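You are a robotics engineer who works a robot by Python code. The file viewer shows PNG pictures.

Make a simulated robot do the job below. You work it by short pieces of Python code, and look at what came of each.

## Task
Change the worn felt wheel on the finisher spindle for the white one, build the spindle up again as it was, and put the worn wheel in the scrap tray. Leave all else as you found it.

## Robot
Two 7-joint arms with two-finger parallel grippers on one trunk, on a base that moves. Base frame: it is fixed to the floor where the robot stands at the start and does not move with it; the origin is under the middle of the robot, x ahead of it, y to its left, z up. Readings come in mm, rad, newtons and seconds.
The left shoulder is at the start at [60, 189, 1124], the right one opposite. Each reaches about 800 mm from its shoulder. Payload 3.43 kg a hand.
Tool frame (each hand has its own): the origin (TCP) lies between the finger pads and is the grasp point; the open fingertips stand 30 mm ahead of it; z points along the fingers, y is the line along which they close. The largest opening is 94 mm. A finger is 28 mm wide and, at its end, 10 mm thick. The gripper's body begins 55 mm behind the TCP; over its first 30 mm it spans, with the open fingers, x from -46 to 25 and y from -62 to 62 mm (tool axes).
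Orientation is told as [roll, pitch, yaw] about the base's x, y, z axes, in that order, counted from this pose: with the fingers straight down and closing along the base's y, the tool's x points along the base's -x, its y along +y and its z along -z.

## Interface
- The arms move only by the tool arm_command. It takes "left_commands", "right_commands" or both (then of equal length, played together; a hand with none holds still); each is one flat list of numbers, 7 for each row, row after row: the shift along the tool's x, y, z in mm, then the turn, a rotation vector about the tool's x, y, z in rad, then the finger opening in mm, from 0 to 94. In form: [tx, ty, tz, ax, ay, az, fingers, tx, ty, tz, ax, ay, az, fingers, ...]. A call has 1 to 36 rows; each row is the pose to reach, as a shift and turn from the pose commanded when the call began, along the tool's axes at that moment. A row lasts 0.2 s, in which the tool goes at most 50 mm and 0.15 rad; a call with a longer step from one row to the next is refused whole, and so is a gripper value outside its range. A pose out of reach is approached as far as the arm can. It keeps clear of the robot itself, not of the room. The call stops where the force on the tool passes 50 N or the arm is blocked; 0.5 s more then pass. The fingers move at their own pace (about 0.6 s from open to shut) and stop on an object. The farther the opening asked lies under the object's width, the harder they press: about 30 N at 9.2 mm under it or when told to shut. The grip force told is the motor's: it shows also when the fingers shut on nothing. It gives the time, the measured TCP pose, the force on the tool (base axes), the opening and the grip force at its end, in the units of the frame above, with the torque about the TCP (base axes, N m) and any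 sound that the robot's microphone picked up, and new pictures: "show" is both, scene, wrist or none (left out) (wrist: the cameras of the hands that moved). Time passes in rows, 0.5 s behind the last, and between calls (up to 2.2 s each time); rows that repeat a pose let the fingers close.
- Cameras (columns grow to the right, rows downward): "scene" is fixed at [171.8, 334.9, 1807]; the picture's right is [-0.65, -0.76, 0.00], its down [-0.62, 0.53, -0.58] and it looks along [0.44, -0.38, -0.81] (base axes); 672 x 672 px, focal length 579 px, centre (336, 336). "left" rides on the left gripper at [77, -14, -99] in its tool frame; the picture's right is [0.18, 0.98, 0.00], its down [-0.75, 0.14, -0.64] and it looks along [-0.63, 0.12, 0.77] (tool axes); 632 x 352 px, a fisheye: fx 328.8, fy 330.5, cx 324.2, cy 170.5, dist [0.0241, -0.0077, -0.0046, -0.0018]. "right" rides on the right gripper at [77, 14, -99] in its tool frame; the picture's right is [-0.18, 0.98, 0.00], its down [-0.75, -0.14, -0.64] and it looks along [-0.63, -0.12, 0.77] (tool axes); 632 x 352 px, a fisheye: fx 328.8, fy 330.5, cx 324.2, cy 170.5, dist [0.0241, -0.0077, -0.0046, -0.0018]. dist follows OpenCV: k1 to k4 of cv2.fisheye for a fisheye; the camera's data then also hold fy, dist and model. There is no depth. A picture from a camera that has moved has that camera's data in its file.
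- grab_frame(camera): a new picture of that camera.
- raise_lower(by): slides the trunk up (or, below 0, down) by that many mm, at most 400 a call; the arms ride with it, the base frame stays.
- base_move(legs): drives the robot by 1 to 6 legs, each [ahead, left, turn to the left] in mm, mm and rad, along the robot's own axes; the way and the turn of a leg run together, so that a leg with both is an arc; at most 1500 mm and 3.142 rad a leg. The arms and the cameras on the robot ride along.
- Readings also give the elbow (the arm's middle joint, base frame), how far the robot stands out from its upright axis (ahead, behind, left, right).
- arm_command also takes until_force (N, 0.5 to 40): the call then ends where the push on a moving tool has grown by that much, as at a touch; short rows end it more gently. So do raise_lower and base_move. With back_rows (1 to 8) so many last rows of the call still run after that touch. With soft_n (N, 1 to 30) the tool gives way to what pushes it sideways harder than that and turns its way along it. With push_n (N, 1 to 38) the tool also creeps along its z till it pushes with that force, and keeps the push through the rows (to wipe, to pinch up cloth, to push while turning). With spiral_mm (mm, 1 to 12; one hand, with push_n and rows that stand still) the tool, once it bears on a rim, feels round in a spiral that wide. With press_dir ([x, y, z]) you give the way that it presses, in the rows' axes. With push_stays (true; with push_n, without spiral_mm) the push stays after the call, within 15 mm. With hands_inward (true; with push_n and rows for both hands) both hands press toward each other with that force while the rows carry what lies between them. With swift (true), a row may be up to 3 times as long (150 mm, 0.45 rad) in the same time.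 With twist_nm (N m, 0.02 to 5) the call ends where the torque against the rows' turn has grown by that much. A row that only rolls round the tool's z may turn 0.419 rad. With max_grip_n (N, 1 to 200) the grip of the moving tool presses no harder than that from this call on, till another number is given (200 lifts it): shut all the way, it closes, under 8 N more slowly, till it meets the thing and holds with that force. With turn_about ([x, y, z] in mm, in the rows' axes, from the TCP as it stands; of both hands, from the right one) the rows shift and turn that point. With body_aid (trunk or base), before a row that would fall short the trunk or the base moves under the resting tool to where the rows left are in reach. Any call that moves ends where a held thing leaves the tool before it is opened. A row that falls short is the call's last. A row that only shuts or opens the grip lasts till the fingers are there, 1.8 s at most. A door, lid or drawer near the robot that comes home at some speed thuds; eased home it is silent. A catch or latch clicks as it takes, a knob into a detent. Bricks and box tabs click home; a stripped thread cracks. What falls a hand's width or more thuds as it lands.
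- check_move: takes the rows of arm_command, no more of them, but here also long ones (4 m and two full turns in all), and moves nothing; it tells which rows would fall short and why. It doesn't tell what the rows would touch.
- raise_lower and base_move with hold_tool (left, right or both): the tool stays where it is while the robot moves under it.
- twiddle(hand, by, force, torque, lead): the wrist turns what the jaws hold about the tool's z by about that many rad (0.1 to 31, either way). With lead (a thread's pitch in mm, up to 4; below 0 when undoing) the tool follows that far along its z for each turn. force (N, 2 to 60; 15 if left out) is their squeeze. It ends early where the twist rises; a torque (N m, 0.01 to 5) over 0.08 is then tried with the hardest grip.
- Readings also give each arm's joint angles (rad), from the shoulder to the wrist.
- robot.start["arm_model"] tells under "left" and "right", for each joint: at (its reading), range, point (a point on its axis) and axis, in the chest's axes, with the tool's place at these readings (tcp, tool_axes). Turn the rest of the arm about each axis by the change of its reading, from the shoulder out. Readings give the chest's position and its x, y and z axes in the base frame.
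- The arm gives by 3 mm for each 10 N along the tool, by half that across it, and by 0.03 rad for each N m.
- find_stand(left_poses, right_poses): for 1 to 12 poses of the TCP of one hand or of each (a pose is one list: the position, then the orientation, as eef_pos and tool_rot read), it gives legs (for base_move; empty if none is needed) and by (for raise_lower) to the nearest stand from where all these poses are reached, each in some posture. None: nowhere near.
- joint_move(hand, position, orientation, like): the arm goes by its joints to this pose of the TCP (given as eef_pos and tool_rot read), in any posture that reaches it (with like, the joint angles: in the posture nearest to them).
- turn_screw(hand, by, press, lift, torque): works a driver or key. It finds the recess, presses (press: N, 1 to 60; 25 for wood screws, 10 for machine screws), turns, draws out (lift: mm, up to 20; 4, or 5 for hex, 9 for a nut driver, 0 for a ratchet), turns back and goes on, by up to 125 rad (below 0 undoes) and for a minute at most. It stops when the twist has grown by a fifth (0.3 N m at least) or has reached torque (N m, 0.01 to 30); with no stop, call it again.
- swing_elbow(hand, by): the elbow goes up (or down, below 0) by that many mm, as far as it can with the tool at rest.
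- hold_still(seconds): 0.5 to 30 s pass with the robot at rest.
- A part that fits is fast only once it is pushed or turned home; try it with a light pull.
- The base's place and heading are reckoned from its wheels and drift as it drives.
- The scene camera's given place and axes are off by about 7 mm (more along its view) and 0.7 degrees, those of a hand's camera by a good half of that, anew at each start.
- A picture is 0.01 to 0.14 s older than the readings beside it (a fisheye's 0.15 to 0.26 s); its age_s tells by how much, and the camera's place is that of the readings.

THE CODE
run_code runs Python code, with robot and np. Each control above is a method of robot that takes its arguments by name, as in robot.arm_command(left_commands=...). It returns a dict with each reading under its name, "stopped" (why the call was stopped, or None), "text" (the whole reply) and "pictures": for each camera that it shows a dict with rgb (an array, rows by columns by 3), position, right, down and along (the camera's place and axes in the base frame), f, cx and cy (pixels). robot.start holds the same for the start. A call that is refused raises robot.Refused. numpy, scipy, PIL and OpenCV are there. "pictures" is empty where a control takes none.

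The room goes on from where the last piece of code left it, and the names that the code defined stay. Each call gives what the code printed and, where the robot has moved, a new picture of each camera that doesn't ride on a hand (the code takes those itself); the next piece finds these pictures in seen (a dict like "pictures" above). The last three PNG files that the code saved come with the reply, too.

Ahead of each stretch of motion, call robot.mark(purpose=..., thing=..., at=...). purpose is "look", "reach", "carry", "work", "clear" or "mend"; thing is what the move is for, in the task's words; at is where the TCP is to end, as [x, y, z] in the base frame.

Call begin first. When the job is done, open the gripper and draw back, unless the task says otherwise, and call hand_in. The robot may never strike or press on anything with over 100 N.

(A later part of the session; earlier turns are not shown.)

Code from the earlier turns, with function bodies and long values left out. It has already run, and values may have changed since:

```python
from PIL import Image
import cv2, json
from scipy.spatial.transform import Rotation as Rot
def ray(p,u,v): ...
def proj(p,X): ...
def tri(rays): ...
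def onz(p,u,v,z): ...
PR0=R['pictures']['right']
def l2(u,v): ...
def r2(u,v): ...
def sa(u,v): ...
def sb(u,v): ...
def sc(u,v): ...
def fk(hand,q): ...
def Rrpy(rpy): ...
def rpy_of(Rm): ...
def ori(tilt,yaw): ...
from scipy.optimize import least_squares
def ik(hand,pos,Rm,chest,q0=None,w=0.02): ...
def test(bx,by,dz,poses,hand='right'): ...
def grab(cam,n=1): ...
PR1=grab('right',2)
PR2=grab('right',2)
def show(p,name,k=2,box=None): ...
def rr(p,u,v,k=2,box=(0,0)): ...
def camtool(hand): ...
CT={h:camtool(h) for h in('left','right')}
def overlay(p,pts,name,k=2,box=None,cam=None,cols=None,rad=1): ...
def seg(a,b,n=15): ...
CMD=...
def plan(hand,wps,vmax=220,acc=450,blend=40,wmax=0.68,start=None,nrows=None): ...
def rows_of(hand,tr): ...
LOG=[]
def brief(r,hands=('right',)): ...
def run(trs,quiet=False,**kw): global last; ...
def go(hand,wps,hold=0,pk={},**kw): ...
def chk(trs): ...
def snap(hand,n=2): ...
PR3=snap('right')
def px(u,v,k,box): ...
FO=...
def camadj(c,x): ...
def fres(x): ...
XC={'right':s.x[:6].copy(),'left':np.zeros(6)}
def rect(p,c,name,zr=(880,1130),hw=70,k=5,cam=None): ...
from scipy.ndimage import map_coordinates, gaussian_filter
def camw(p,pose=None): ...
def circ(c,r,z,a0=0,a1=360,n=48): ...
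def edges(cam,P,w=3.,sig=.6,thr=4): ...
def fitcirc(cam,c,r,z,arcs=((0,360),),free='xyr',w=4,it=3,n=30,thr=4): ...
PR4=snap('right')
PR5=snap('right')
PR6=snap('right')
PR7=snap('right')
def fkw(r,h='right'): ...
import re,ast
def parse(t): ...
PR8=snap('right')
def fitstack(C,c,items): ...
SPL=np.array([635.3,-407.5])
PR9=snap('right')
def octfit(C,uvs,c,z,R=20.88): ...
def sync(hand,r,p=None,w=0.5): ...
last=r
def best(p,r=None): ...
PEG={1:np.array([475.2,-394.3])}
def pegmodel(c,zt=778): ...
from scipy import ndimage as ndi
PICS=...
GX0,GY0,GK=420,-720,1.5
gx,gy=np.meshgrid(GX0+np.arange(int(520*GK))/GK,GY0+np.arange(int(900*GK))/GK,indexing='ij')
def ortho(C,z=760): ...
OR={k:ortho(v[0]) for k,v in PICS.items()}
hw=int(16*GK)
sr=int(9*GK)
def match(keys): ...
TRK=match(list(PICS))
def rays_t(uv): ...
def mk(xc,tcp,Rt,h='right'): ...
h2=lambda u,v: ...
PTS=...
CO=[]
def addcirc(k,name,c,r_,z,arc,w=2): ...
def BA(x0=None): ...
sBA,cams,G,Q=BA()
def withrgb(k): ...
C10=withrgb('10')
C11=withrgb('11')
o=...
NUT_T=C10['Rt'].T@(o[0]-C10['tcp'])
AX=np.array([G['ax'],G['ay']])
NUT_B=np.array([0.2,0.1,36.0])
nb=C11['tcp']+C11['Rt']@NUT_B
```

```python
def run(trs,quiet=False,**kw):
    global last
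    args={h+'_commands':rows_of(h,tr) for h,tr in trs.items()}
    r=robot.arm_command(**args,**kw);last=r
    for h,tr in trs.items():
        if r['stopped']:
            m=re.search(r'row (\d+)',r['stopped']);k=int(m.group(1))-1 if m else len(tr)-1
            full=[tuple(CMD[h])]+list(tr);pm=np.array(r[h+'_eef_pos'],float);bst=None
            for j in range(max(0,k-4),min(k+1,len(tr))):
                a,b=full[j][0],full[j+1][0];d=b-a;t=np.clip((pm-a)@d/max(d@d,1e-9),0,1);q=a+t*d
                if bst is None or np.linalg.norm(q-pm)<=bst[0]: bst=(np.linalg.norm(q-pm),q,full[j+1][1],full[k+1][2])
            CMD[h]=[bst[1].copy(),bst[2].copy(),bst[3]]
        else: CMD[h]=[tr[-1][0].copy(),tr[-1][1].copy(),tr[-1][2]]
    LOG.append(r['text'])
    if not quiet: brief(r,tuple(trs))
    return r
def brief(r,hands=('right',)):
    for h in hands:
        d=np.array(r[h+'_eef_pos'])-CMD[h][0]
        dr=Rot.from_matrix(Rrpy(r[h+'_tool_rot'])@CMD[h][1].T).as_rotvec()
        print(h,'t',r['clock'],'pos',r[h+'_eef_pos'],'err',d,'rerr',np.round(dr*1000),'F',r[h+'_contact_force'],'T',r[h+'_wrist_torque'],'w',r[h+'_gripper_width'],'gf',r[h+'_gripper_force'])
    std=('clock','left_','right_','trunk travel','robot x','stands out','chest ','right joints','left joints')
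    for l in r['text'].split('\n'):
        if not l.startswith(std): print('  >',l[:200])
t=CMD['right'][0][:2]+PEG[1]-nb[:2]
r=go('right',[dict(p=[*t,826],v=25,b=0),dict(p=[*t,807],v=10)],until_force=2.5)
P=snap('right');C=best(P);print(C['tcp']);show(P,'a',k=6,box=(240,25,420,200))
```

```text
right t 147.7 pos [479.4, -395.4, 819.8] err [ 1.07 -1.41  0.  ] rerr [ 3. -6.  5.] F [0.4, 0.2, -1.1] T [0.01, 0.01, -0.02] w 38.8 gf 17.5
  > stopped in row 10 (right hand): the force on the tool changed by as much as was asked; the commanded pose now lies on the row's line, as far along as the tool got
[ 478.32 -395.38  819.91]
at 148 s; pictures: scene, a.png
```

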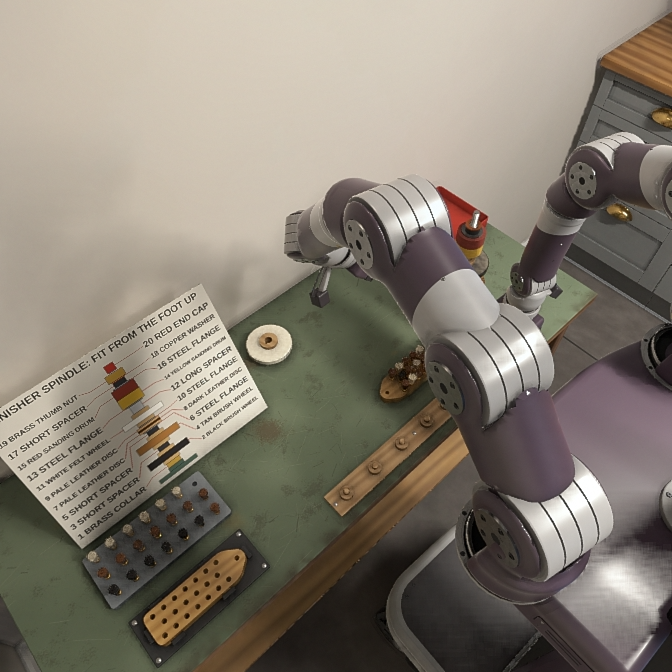

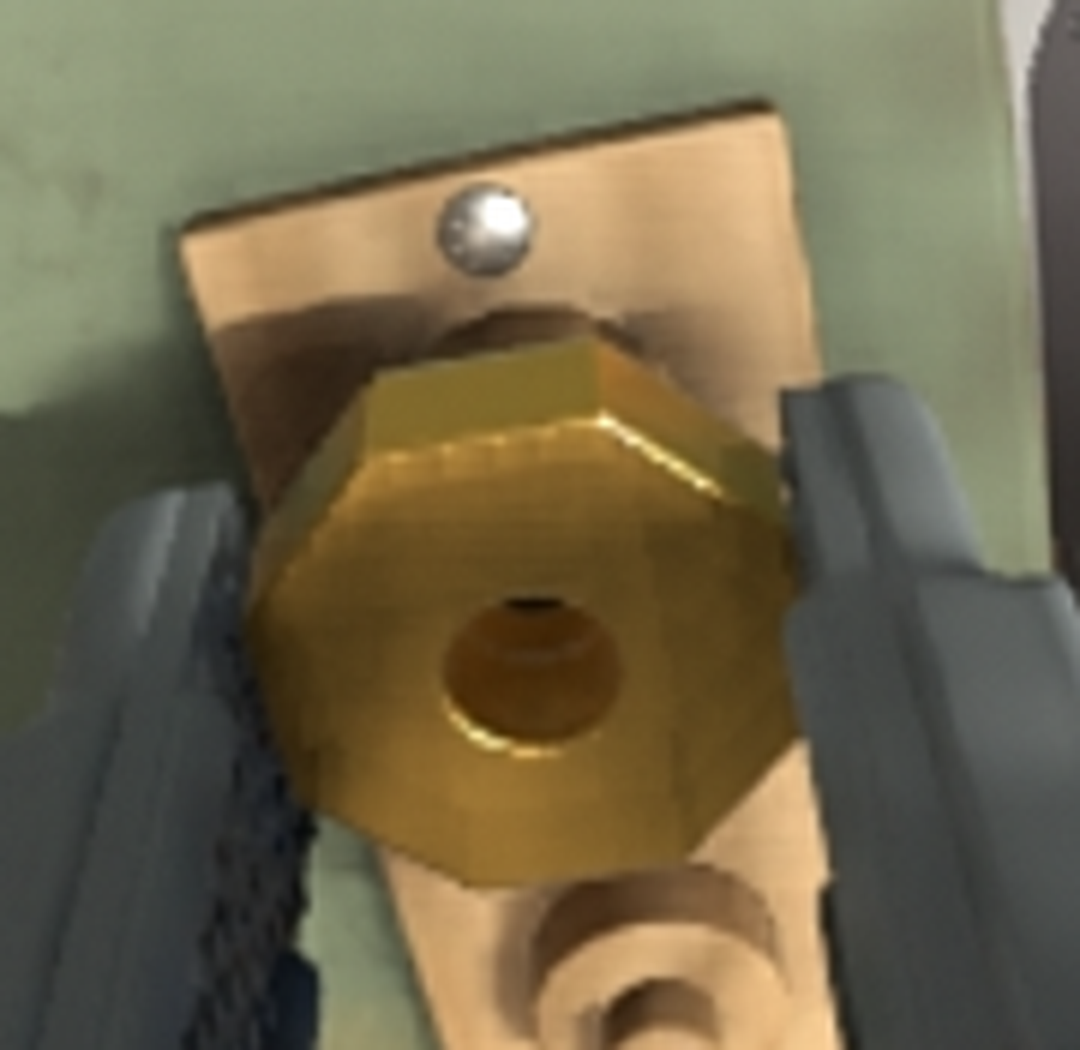

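```python
WP=dict(Q)
def locate(C,pts=(),circs=(),sp=.6,sr=.0012,verbose=True):
    """refine TCP pose from known world points [(X,uv)] and circles [(c,r,z,arc)]"""
    x=np.zeros(6)
    def cam(x):
        c=mk(XC['right'],C['tcp']+x[:3],Rot.from_rotvec(x[3:]).as_matrix()@C['Rt']);c['rgb']=C['rgb'];return c
    for w in (3.5,2,1.5):
        c=cam(x);E=[(circ(cc,r_,z,*arc,24),) for cc,r_,z,arc in circs];E=[(Pp,edges(c,Pp,w=w)) for Pp, in E]
        def f(x):
            c=cam(x);o=[x[:3]/sp,x[3:]/sr]+[(proj(c,X)[0]-uv)/.4 for X,uv in pts]
            for Pp,e in E:
                uv=proj(c,Pp);v=np.array([(uv[j]-q)@nn for j,q,nn in e])/.4;o.append(np.sign(v)*np.sqrt(np.log1p(v*v))*.8)
            return np.concatenate(o)
        s=least_squares(f,x,x_scale=[1,1,1,.002,.002,.002]);x=s.x
    if verbose: print('locate',x[:3],x[3:]*1000,'rms',np.sqrt(np.mean(s.fun[6:]**2)).round(2))
    return cam(x)
bx=(240,25)
C12=locate(C,[(WP['screw'],px(487,230,6,bx)),(WP['c1'],px(181,240,6,bx)),(WP['c2'],px(777,112,6,bx))],[(PEG[1],12.9,764.8,(240,300))])
nb=C12['tcp']+C12['Rt']@NUT_B;print(C12['tcp'],nb,PEG[1]-nb[:2])
f=fitcirc(C12,(476,-334),12.9,764.8,((205,335),),free='xy',w=6);print(f)
f=fitcirc(C12,(f['x'],f['y']),12.9,774.7,((190,350),),free='xy',w=2);print(f)
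overlay(C12,pegmodel(PEG[1],774.7)+pegmodel((f['x'],f['y']),774.7),'a',k=6,box=(240,25,420,240))
```

```text
locate [-0.37  1.2   0.35] [ 0.2   0.13 -0.17] rms 0.39
[ 477.95 -394.18  820.26] [ 478.03 -394.26  784.26] [-0.22  0.89]
{'x': 475.64, 'y': -332.72, 'r': 12.9, 'z': 764.8, 'rms': 0.88, 'n': 29}
{'x': 475.66, 'y': -332.89, 'r': 12.9, 'z': 774.7, 'rms': 0.3, 'n': 30}
at 148 s; pictures: a.png
```

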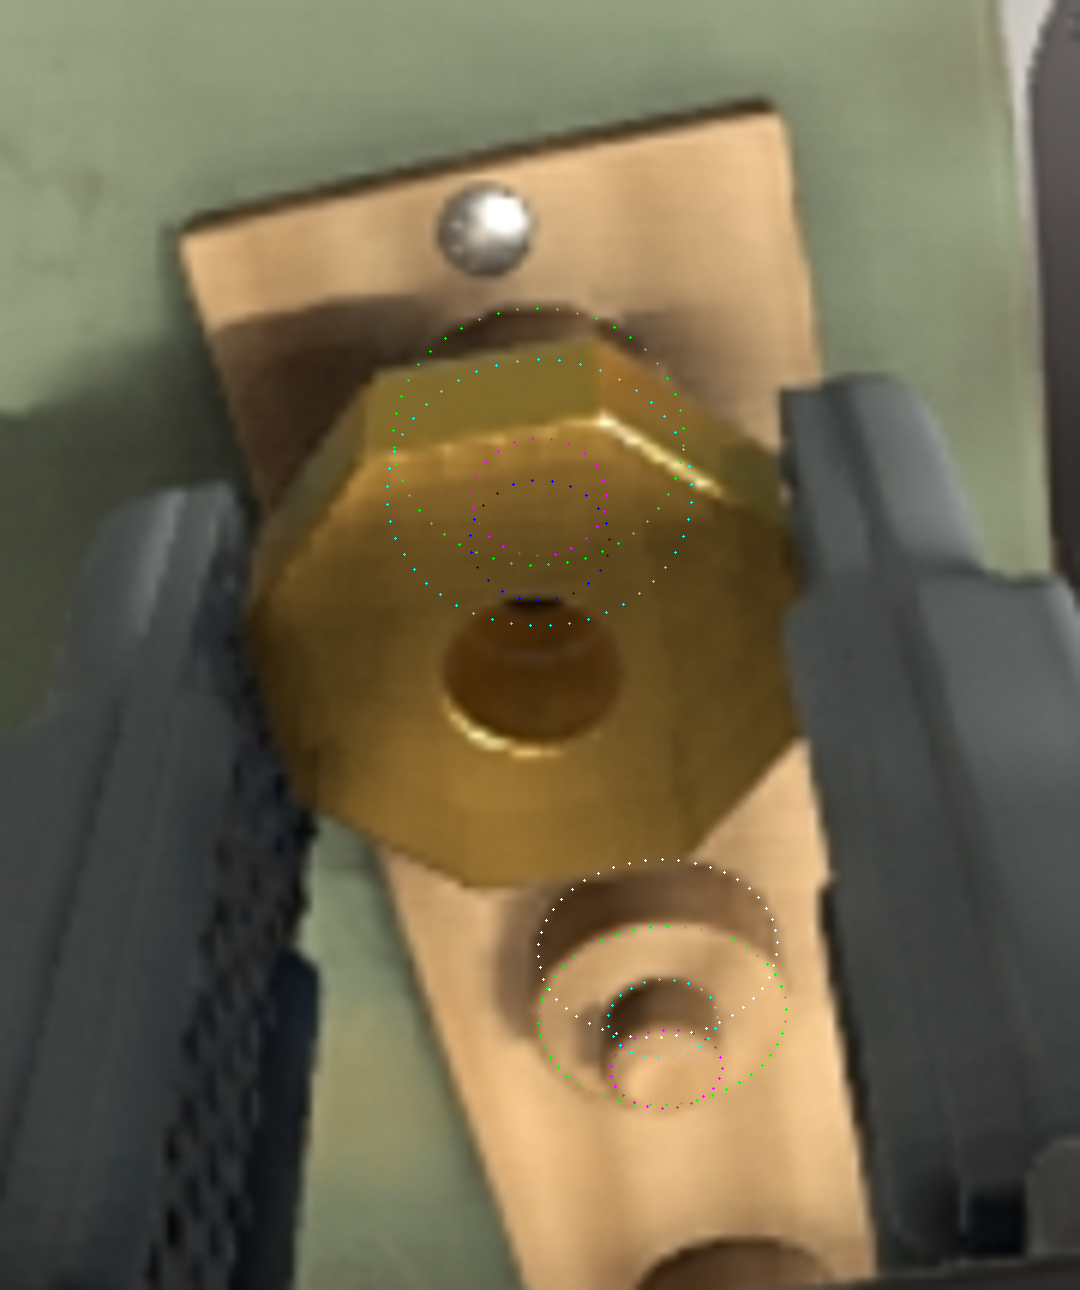

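```python
PEG[2]=np.array([475.65,-332.9])
robot.mark(purpose='carry',thing='brass thumb nut',at=[478,-393,812])
p0=CMD['right'][0].copy();t=p0[:2]+[-.3,1.3]
r=go('right',[dict(p=[*t,p0[2]+.3],v=10,b=0),dict(p=[*t,808],v=10)],until_force=4)
P=snap('right');C=best(P);print(C['tcp']);show(P,'a',k=6,box=(240,25,420,200))
```

```text
right t 148.8 pos [479.3, -394.0, 819.3] err [ 0.97 -0.01 -0.5 ] rerr [ 3. -5.  5.] F [-0.3, -1.7, 0.6] T [-0.01, 0.06, 0.0] w 38.8 gf 18.2
  > stopped in row 3 (right hand): the force on the tool changed by as much as was asked; the commanded pose now lies on the row's line, as far along as the tool got
[ 477.89 -394.13  819.28]
at 149 s; pictures: scene, a.png
```

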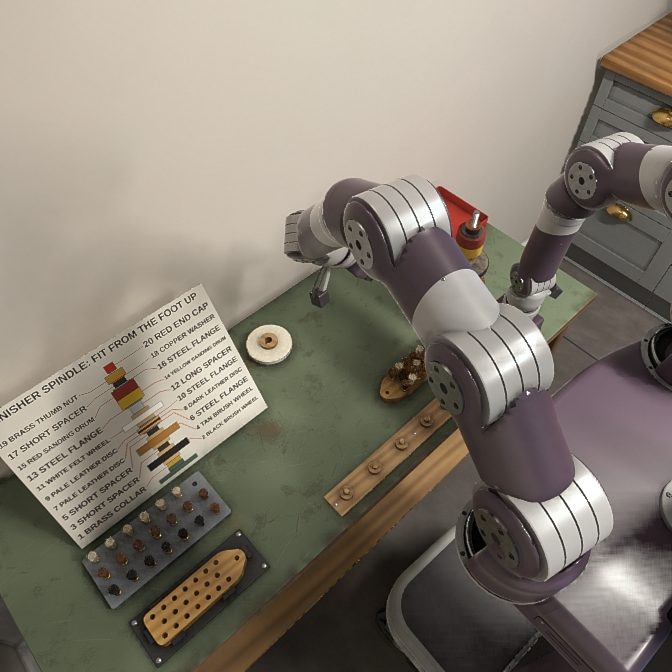

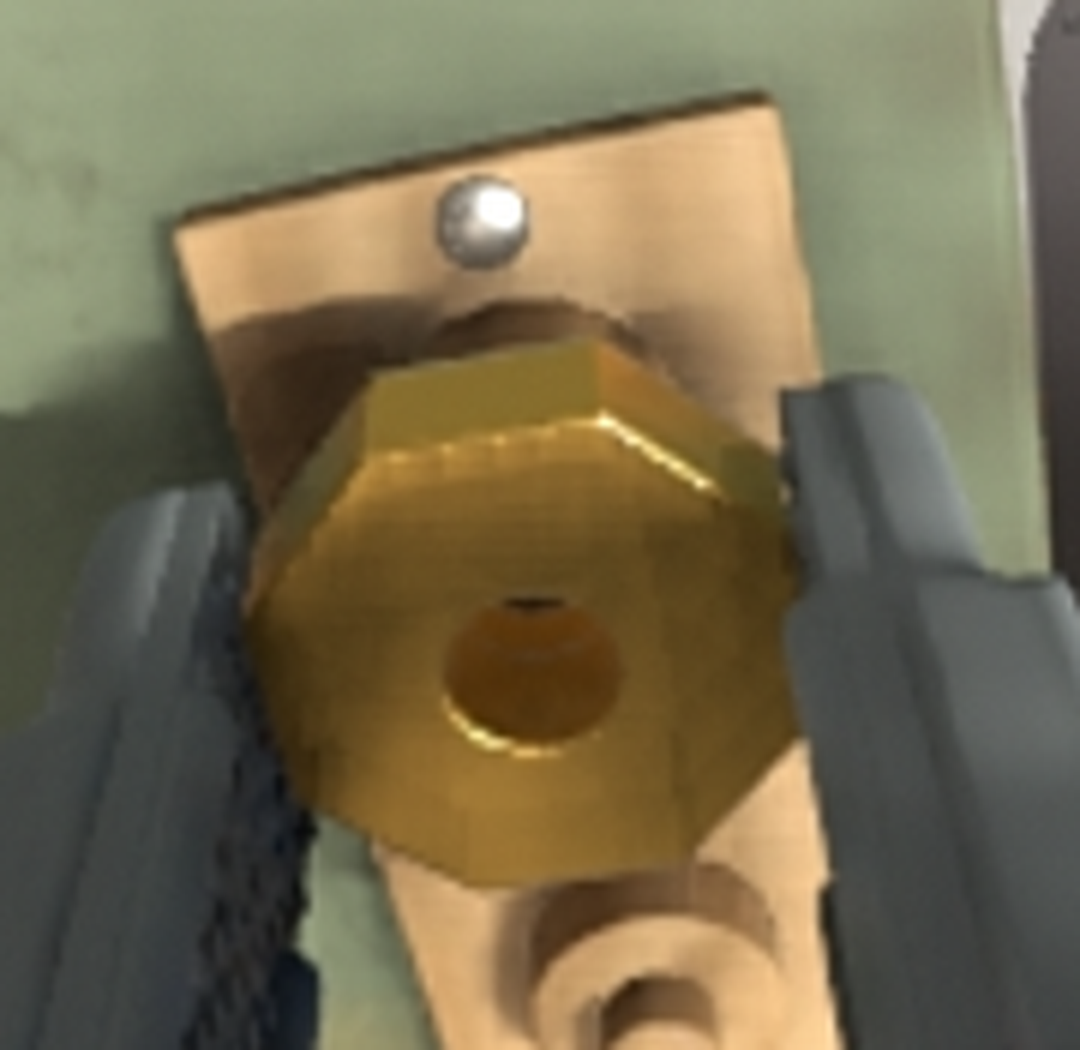

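```python
CMD['right'][0]=np.array([*t,819.4])
C13=locate(C,[(WP['screw'],px(482,222,6,bx)),(WP['c1'],px(175,234,6,bx)),(WP['c2'],px(774,104,6,bx))],[(PEG[1],12.9,764.8,(240,300)),(PEG[2],12.9,774.7,(190,350))])
print(C13['tcp'],rpy_of(C13['Rt'])*1000)
zt=C13['tcp'][2]-19.4
f=fitcirc(C13,PEG[1],6.4,zt,((0,360),),w=2.5,n=40);print('bore top',f)
g=fitcirc(C13,PEG[2],5.6,774.7,((190,350),),w=2.5,free='r');print('pin',g)
g2=fitcirc(C13,PEG[2],5.6,781.7,((200,340),),w=2.5,free='z');print('pin top',g2)
print(octfit(C13,[px(u,v,6,bx) for u,v in[(247,618),(364,455),(602,413),(690,860),(474,887),(302,798)]],PEG[1],zt))
overlay(C13,[circ((f['x'],f['y']),f['r'],zt),circ((f['x'],f['y']),f['r'],zt-18),circ(PEG[1],g['r'],782)],'a',k=20,box=(305,95,355,160),rad=2)
show(C13,'b',k=14,box=(320,160,380,220))
```

```text
locate [-0.13  0.7   0.86] [ 0.41  0.17 -0.45] rms 0.49
[ 477.76 -393.43  820.14] [  -4.59   -3.28 1575.74]
bore top {'x': 478.08, 'y': -393.22, 'r': 6.25, 'z': 800.74, 'rms': 0.28, 'n': 40}
pin {'x': 475.65, 'y': -332.9, 'r': 5.71, 'z': 774.7, 'rms': 0.2, 'n': 30}
pin top {'x': 475.65, 'y': -332.9, 'r': 5.6, 'z': 781.6, 'rms': 0.3, 'n': 30}
(array([ 477.92, -393.04,  800.12]), np.float64(-22.012059956095317), np.float64(1.0609740312073086))
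at 149 s; pictures: a.png, b.png
```

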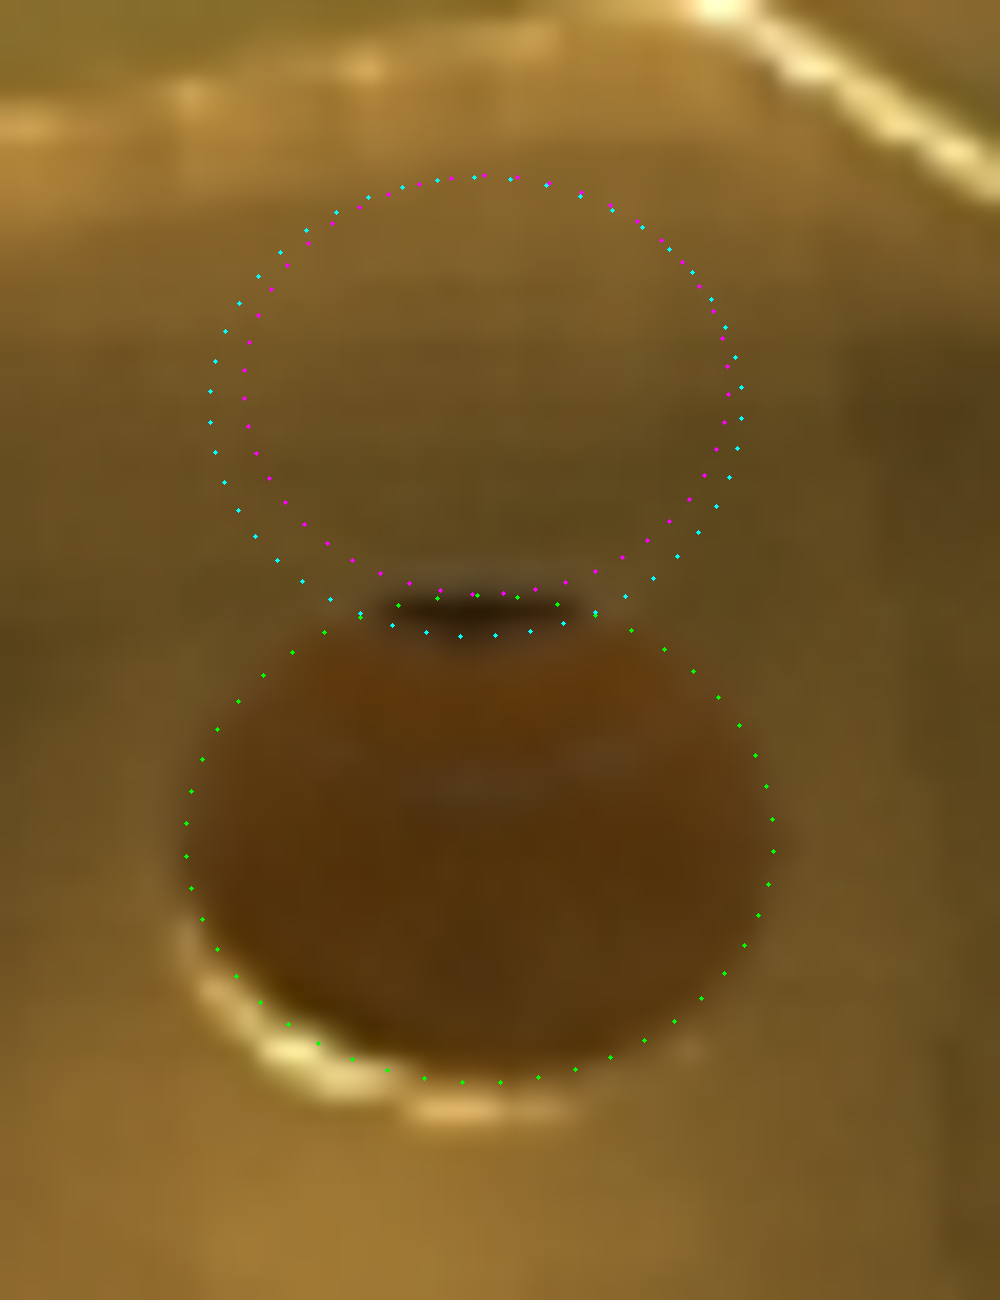

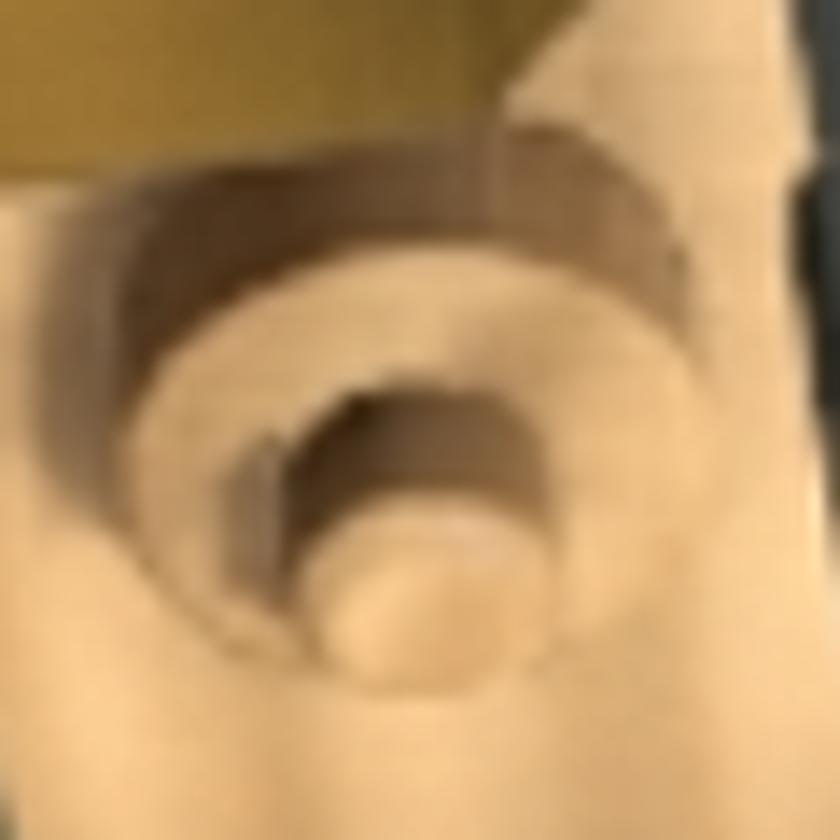

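```python
def feel(push=8,sp=2,n=3,d=None,hand='right'):
    global last
    kw=dict(push_n=push,spiral_mm=sp)
    if d is not None: kw['press_dir']=[float(x) for x in CMD[hand][1].T@np.array(d,float)]
    r=robot.arm_command(**{hand+'_commands':[0,0,0,0,0,0,float(CMD[hand][2])]*n},**kw);last=r;LOG.append(r['text']);brief(r,(hand,));return r
r=feel(8,2)
P=snap('right');C=best(P);print(C['tcp']);show(P,'a',k=6,box=(240,25,420,200))
```

```text
right t 152.0 pos [478.4, -394.1, 812.3] err [ 0.37 -1.41 -7.1 ] rerr [3. 1. 4.] F [-0.4, -1.5, -0.3] T [-0.02, -0.03, 0.0] w 38.8 gf 17.6
  > the right tool went since the first touch: [0.2, -0.5, -7.1]
  > stopped in row 3 (right hand): it sank and bears again, or is held from two sides; the commanded pose is now the measured one
[ 477.95 -393.82  812.45]
at 152 s; pictures: scene, a.png
```

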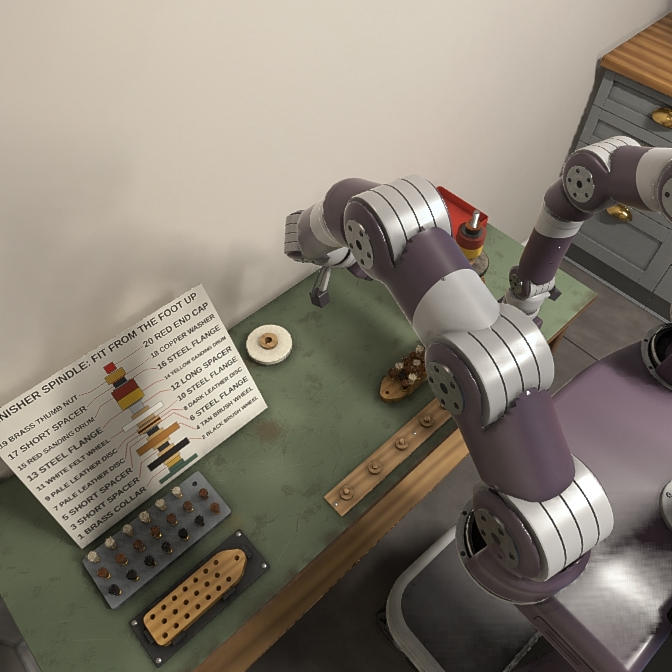

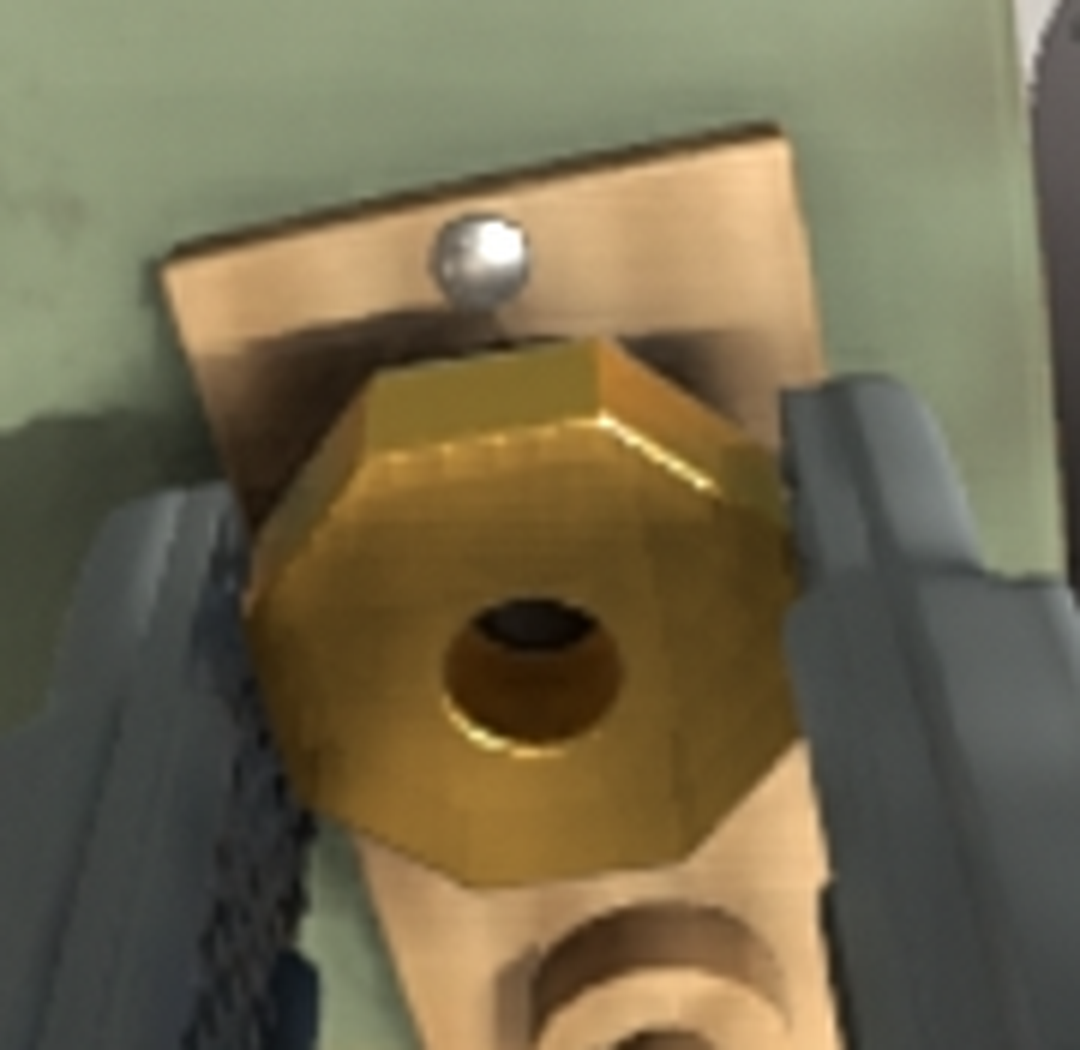

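```python
CMD['right']=[C['tcp'].copy(),C['Rt'].copy(),32.]
PARK={'nut':C['tcp'].copy()}
V90=ori(0,90)
def leave_to(open_,wps,purpose_thing,at):
    p0,Rc,_=CMD['right']
    tr=[(p0.copy(),Rc,float(open_))]
    tr+=plan('right',wps,start=tr[-1]);return tr
robot.mark(purpose='clear',thing='brass thumb nut',at=[478,-394,860])
p0=CMD['right'][0].copy()
r=run({'right':[(p0,CMD['right'][1],50.)]},quiet=True)
robot.mark(purpose='reach',thing='copper washer',at=[*AX,1085])
r=go('right',[dict(p=[*p0[:2],1135],R=V90,g=46,b=130),dict(p=[*AX,1135],g=44,b=35),dict(p=[*AX,1085],g=42)])
PL=snap('left');P=snap('right');C=best(P);print(C['tcp'])
_=rect(PL,SPL,'b',zr=(990,1100),k=8,hw=50);show(P,'a',k=7,box=(250,20,410,180))
```

```text
right t 156.3 pos [632.7, -407.4, 1086.3] err [-1.2   0.73  1.3 ] rerr [ 2. -5.  1.] F [-0.8, -0.3, -0.2] T [0.0, -0.02, -0.01] w 42.6 gf 0.0
[ 632.16 -406.8  1086.11]
at 156 s; pictures: scene, b.png, a.png
```

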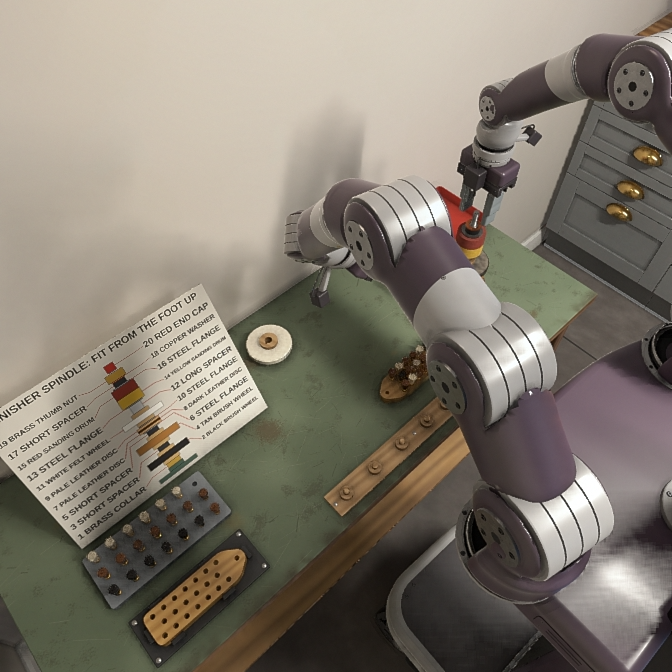

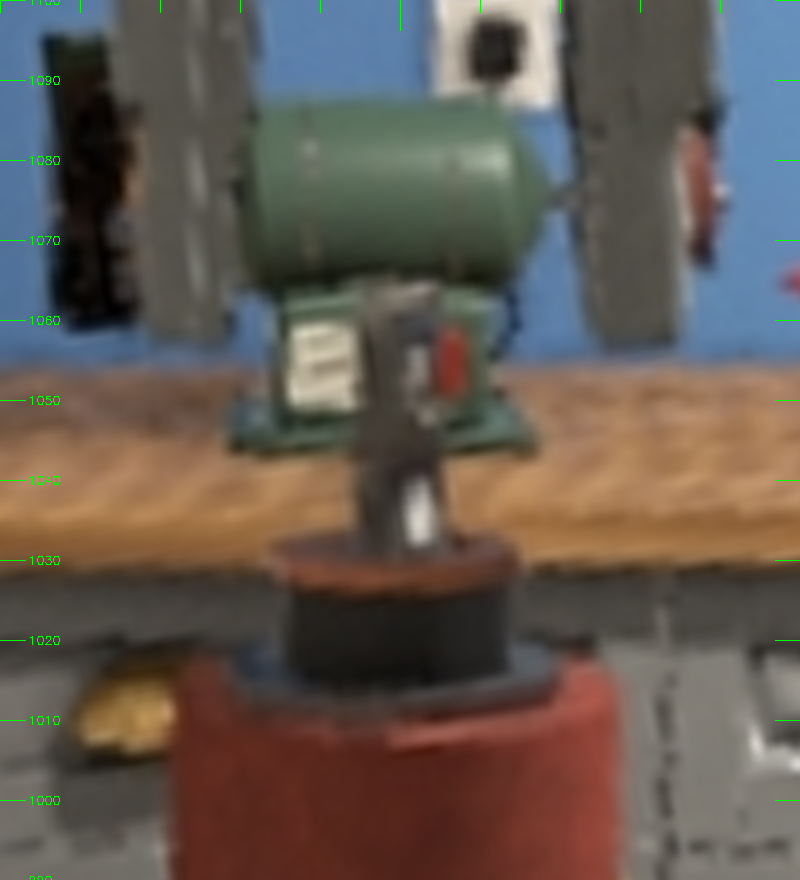

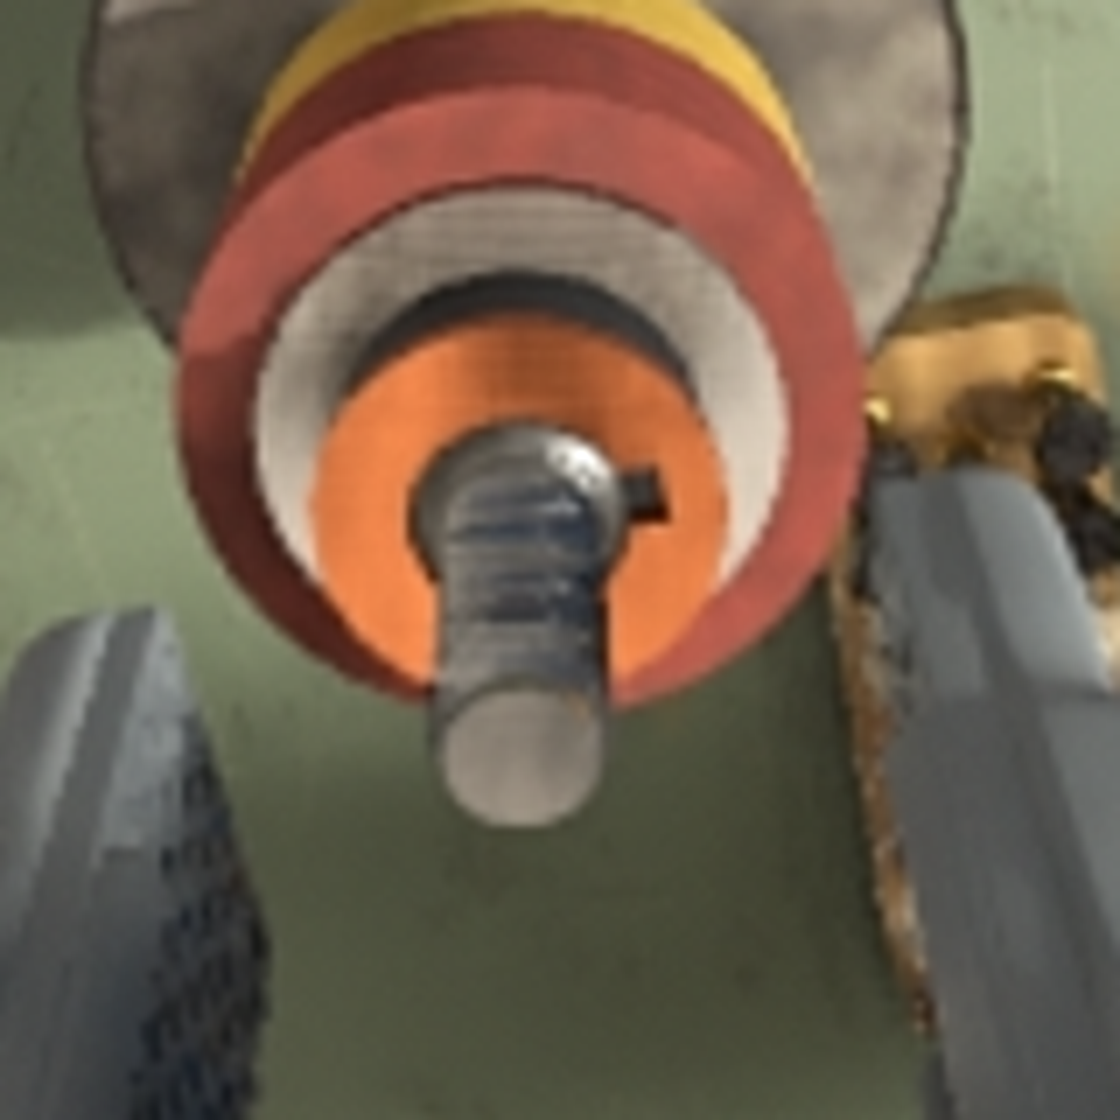

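```python
P=snap('right',4);C=best(P)
C14=locate(C,[],[(AX,27.92,988.1,(220,320)),(AX,21.07,1016.1,(190,350))])
print(C14['tcp'])
f=fitcirc(C14,AX,15,1031.3,((130,400),),w=3,n=40);print('washer',f)
f2=fitcirc(C14,(f['x'],f['y']),8,1031.3,((200,400),),w=2.5,n=40);print('bore',f2)
f3=fitcirc(C14,AX,5.2,1063.5,((0,180),),w=3,n=40);print('tip',f3)
f4=fitcirc(C14,AX,28,1014,((170,380),),w=3,n=40,free='xyz');print('drum top',f4)
bx=(250,20)
for u,v in[(620,472),(658,467),(668,519),(630,524)]:
    X=onz(C14,*px(u,v,7,bx),1031.3)[:2]-[f['x'],f['y']];print(X,np.linalg.norm(X),np.degrees(np.arctan2(X[1],X[0])))
def topview(C,c,z,hw=16,k=20,name=None):
    xs,ys=np.meshgrid(np.arange(-hw*k,hw*k)/k,np.arange(-hw*k,hw*k)/k)
    Pw=np.c_[c[0]+xs.ravel(),c[1]-ys.ravel(),np.full(xs.size,z)];uv=proj(C,Pw).astype(np.float32)
    o=cv2.remap(C['rgb'],uv[:,0].reshape(xs.shape),uv[:,1].reshape(xs.shape),cv2.INTER_CUBIC)
    for a in range(0,360,10):
        e=np.array([np.cos(np.radians(a)),-np.sin(np.radians(a))]);q0=(hw+e*(hw-(2 if a%30==0 else 1)))*k;q1=(hw+e*hw)*k
        cv2.line(o,tuple(int(v) for v in q0),tuple(int(v) for v in q1),(0,255,0),1)
        if a%30==0: cv2.putText(o,str(a),tuple(int(v) for v in (hw+e*(hw-2.8))*k-[12,-4]),0,.4,(0,255,0),1)
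    cv2.drawMarker(o,(hw*k,hw*k),(0,255,0),cv2.MARKER_CROSS,10)
    if name: Image.fromarray(o).save(name+'.png')
    return o
_=topview(C14,(f['x'],f['y']),1031.3,hw=18,name='a')
```

```text
locate [-0.5   0.19  0.23] [-0.11  0.33 -0.  ] rms 0.33
[ 631.67 -406.62 1086.33]
washer {'x': 633.74, 'y': -409.12, 'r': 15.41, 'z': 1031.3, 'rms': 0.33, 'n': 36}
bore {'x': 634.12, 'y': -409.05, 'r': 8.0, 'z': 1031.3, 'rms': 0.37, 'n': 39}
tip {'x': 633.47, 'y': -408.88, 'r': 4.85, 'z': 1063.5, 'rms': 0.12, 'n': 40}
drum top {'x': 634.05, 'y': -408.03, 'r': 28.0, 'z': 1011.76, 'rms': 0.16, 'n': 36}
[-7.85 -2.49] 8.240039307421842 -162.40609313362748
[-10.62  -2.41] 10.889947721190541 -167.21155006992592
[-10.69   1.88] 10.852751584845509 170.0376574589333
[-7.89  1.8 ] 8.089962647099233 167.1390191557162
at 156 s; pictures: a.png
```

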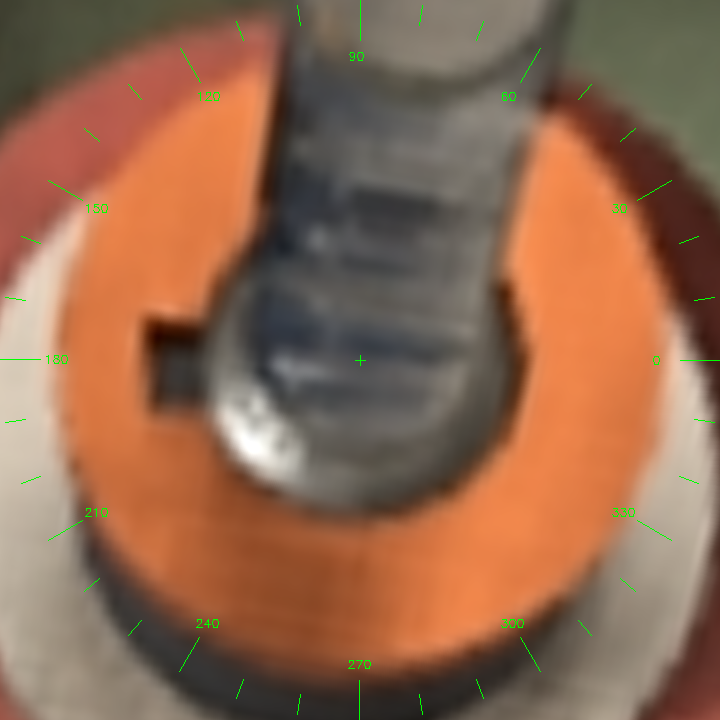

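```python
KEY=182.
off=AX-C14['tcp'][:2];t=CMD['right'][0][:2]+off;print(off)
robot.mark(purpose='reach',thing='red sanding drum with flange, short spacer and copper washer on it',at=[*AX,1022.5])
tr=plan('right',[dict(p=[*t,1062],g=70,v=70,b=0),dict(p=[*t,1021.5],g=66,v=90)])
print([(round(a[0][2]),round(a[2])) for a in tr])
r=run({'right':tr})
PL=snap('left');P=snap('right');C=best(P)
C15=locate(C,[],[(AX,21.07,1016.1,(190,350))]);print(C15['tcp'])
_=rect(PL,SPL,'b',zr=(960,1100),k=7,hw=55);show(P,'a',k=5,box=(220,20,440,230))
```

```text
[ 2.23 -1.51]
[(1077, 52), (1064, 68), (1047, 69), (1030, 67), (1022, 66)]
right t 157.9 pos [637.4, -410.1, 1020.8] err [ 1.27 -0.46 -0.7 ] rerr [2. 3. 0.] F [-0.2, -0.1, 0.1] T [-0.01, -0.02, -0.01] w 66.2 gf 0.0
locate [0.12 1.12 0.59] [-0.02 -0.05 -0.02] rms 0.35
[ 636.99 -408.98 1021.06]
at 158 s; pictures: scene, b.png, a.png
```

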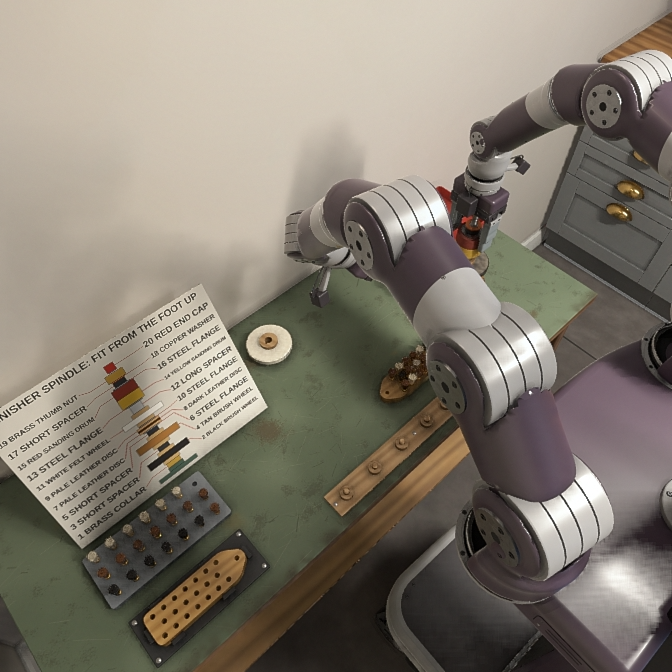

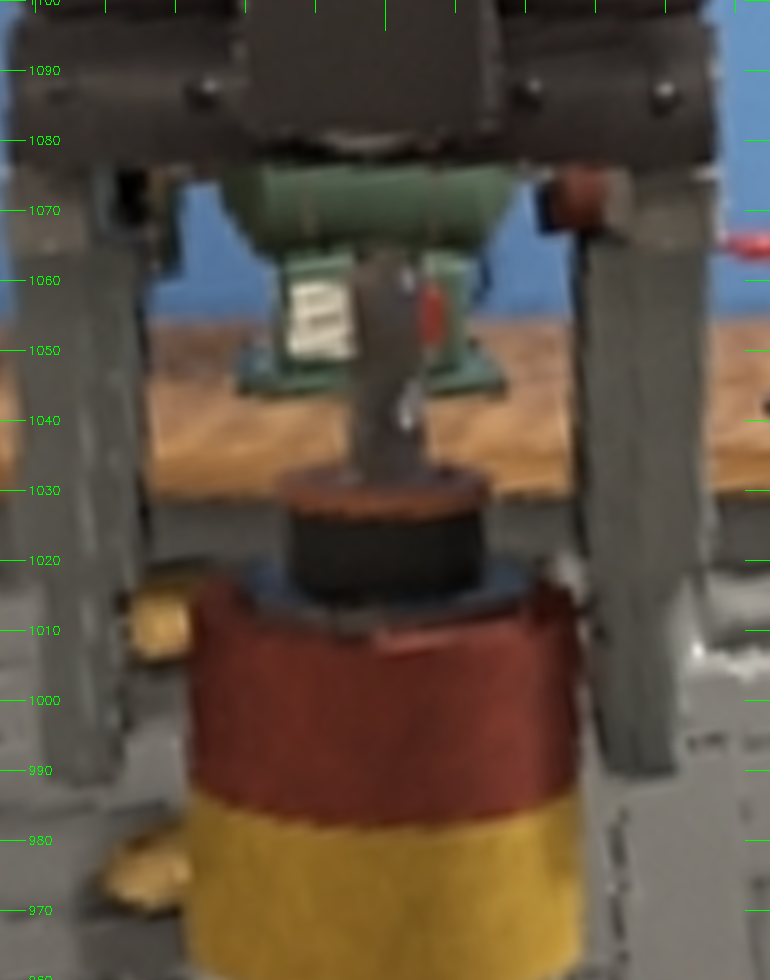

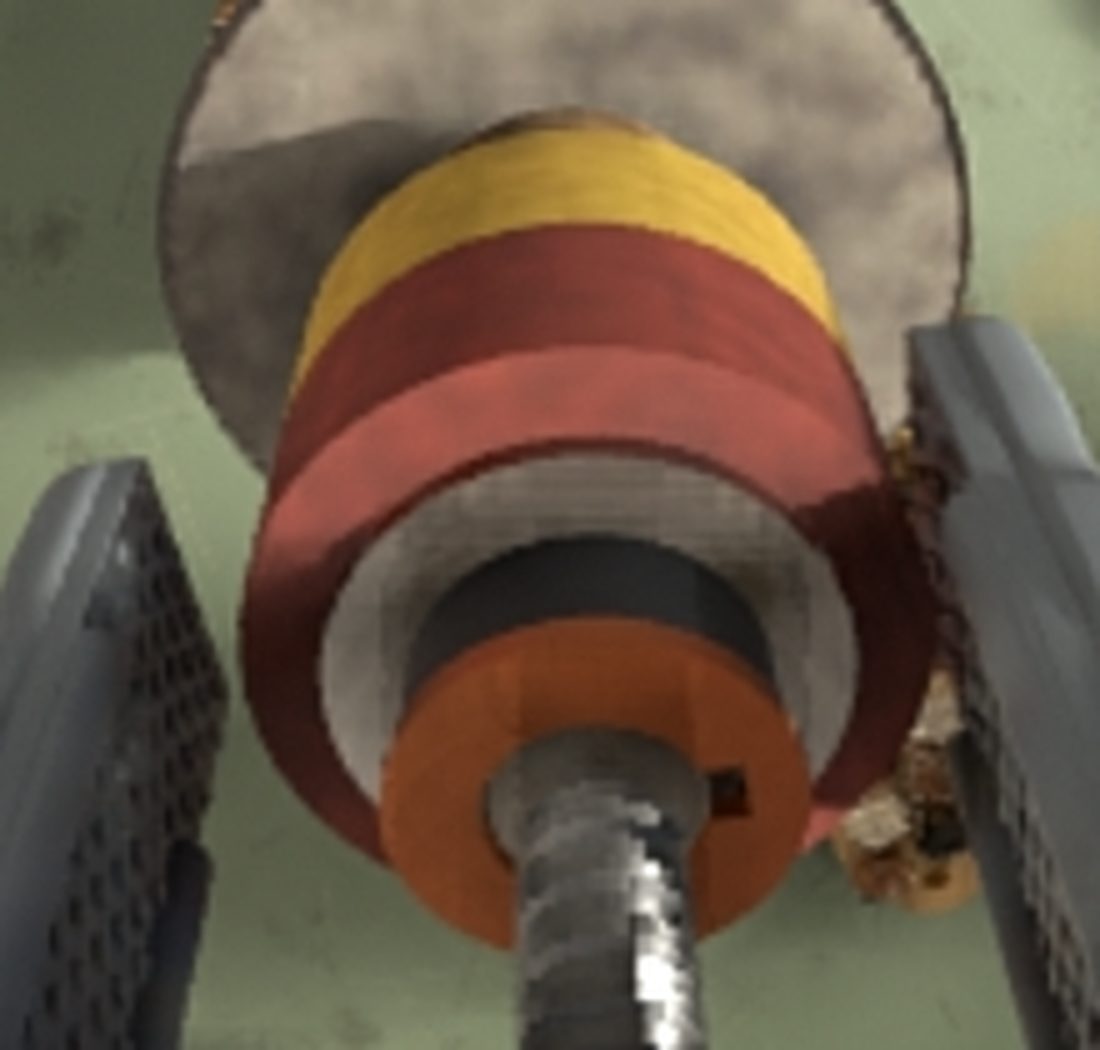

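```python
p=CMD['right'][0]+[-2.6,.7,.8]
r=run({'right':[(p,V90,62.),(p,V90,48.)]})
P=snap('right');C=best(P)
C16=locate(C,[],[(AX,21.07,1016.1,(190,350))]);print(C16['tcp'],rpy_of(C16['Rt'])*1000)
show(P,'a',k=5,box=(220,20,440,230))
```

```text
right t 159.3 pos [633.7, -409.2, 1022.5] err [ 0.17 -0.26  0.2 ] rerr [2. 1. 0.] F [0.5, -0.3, -0.2] T [-0.04, -0.02, -0.02] w 55.3 gf 21.9
locate [ 0.52  0.49 -0.14] [ 0.03  0.01 -0.  ] rms 0.36
[ 633.61 -408.49 1022.5 ] [   1.07   -1.75 1571.38]
at 159 s; pictures: scene, a.png
```

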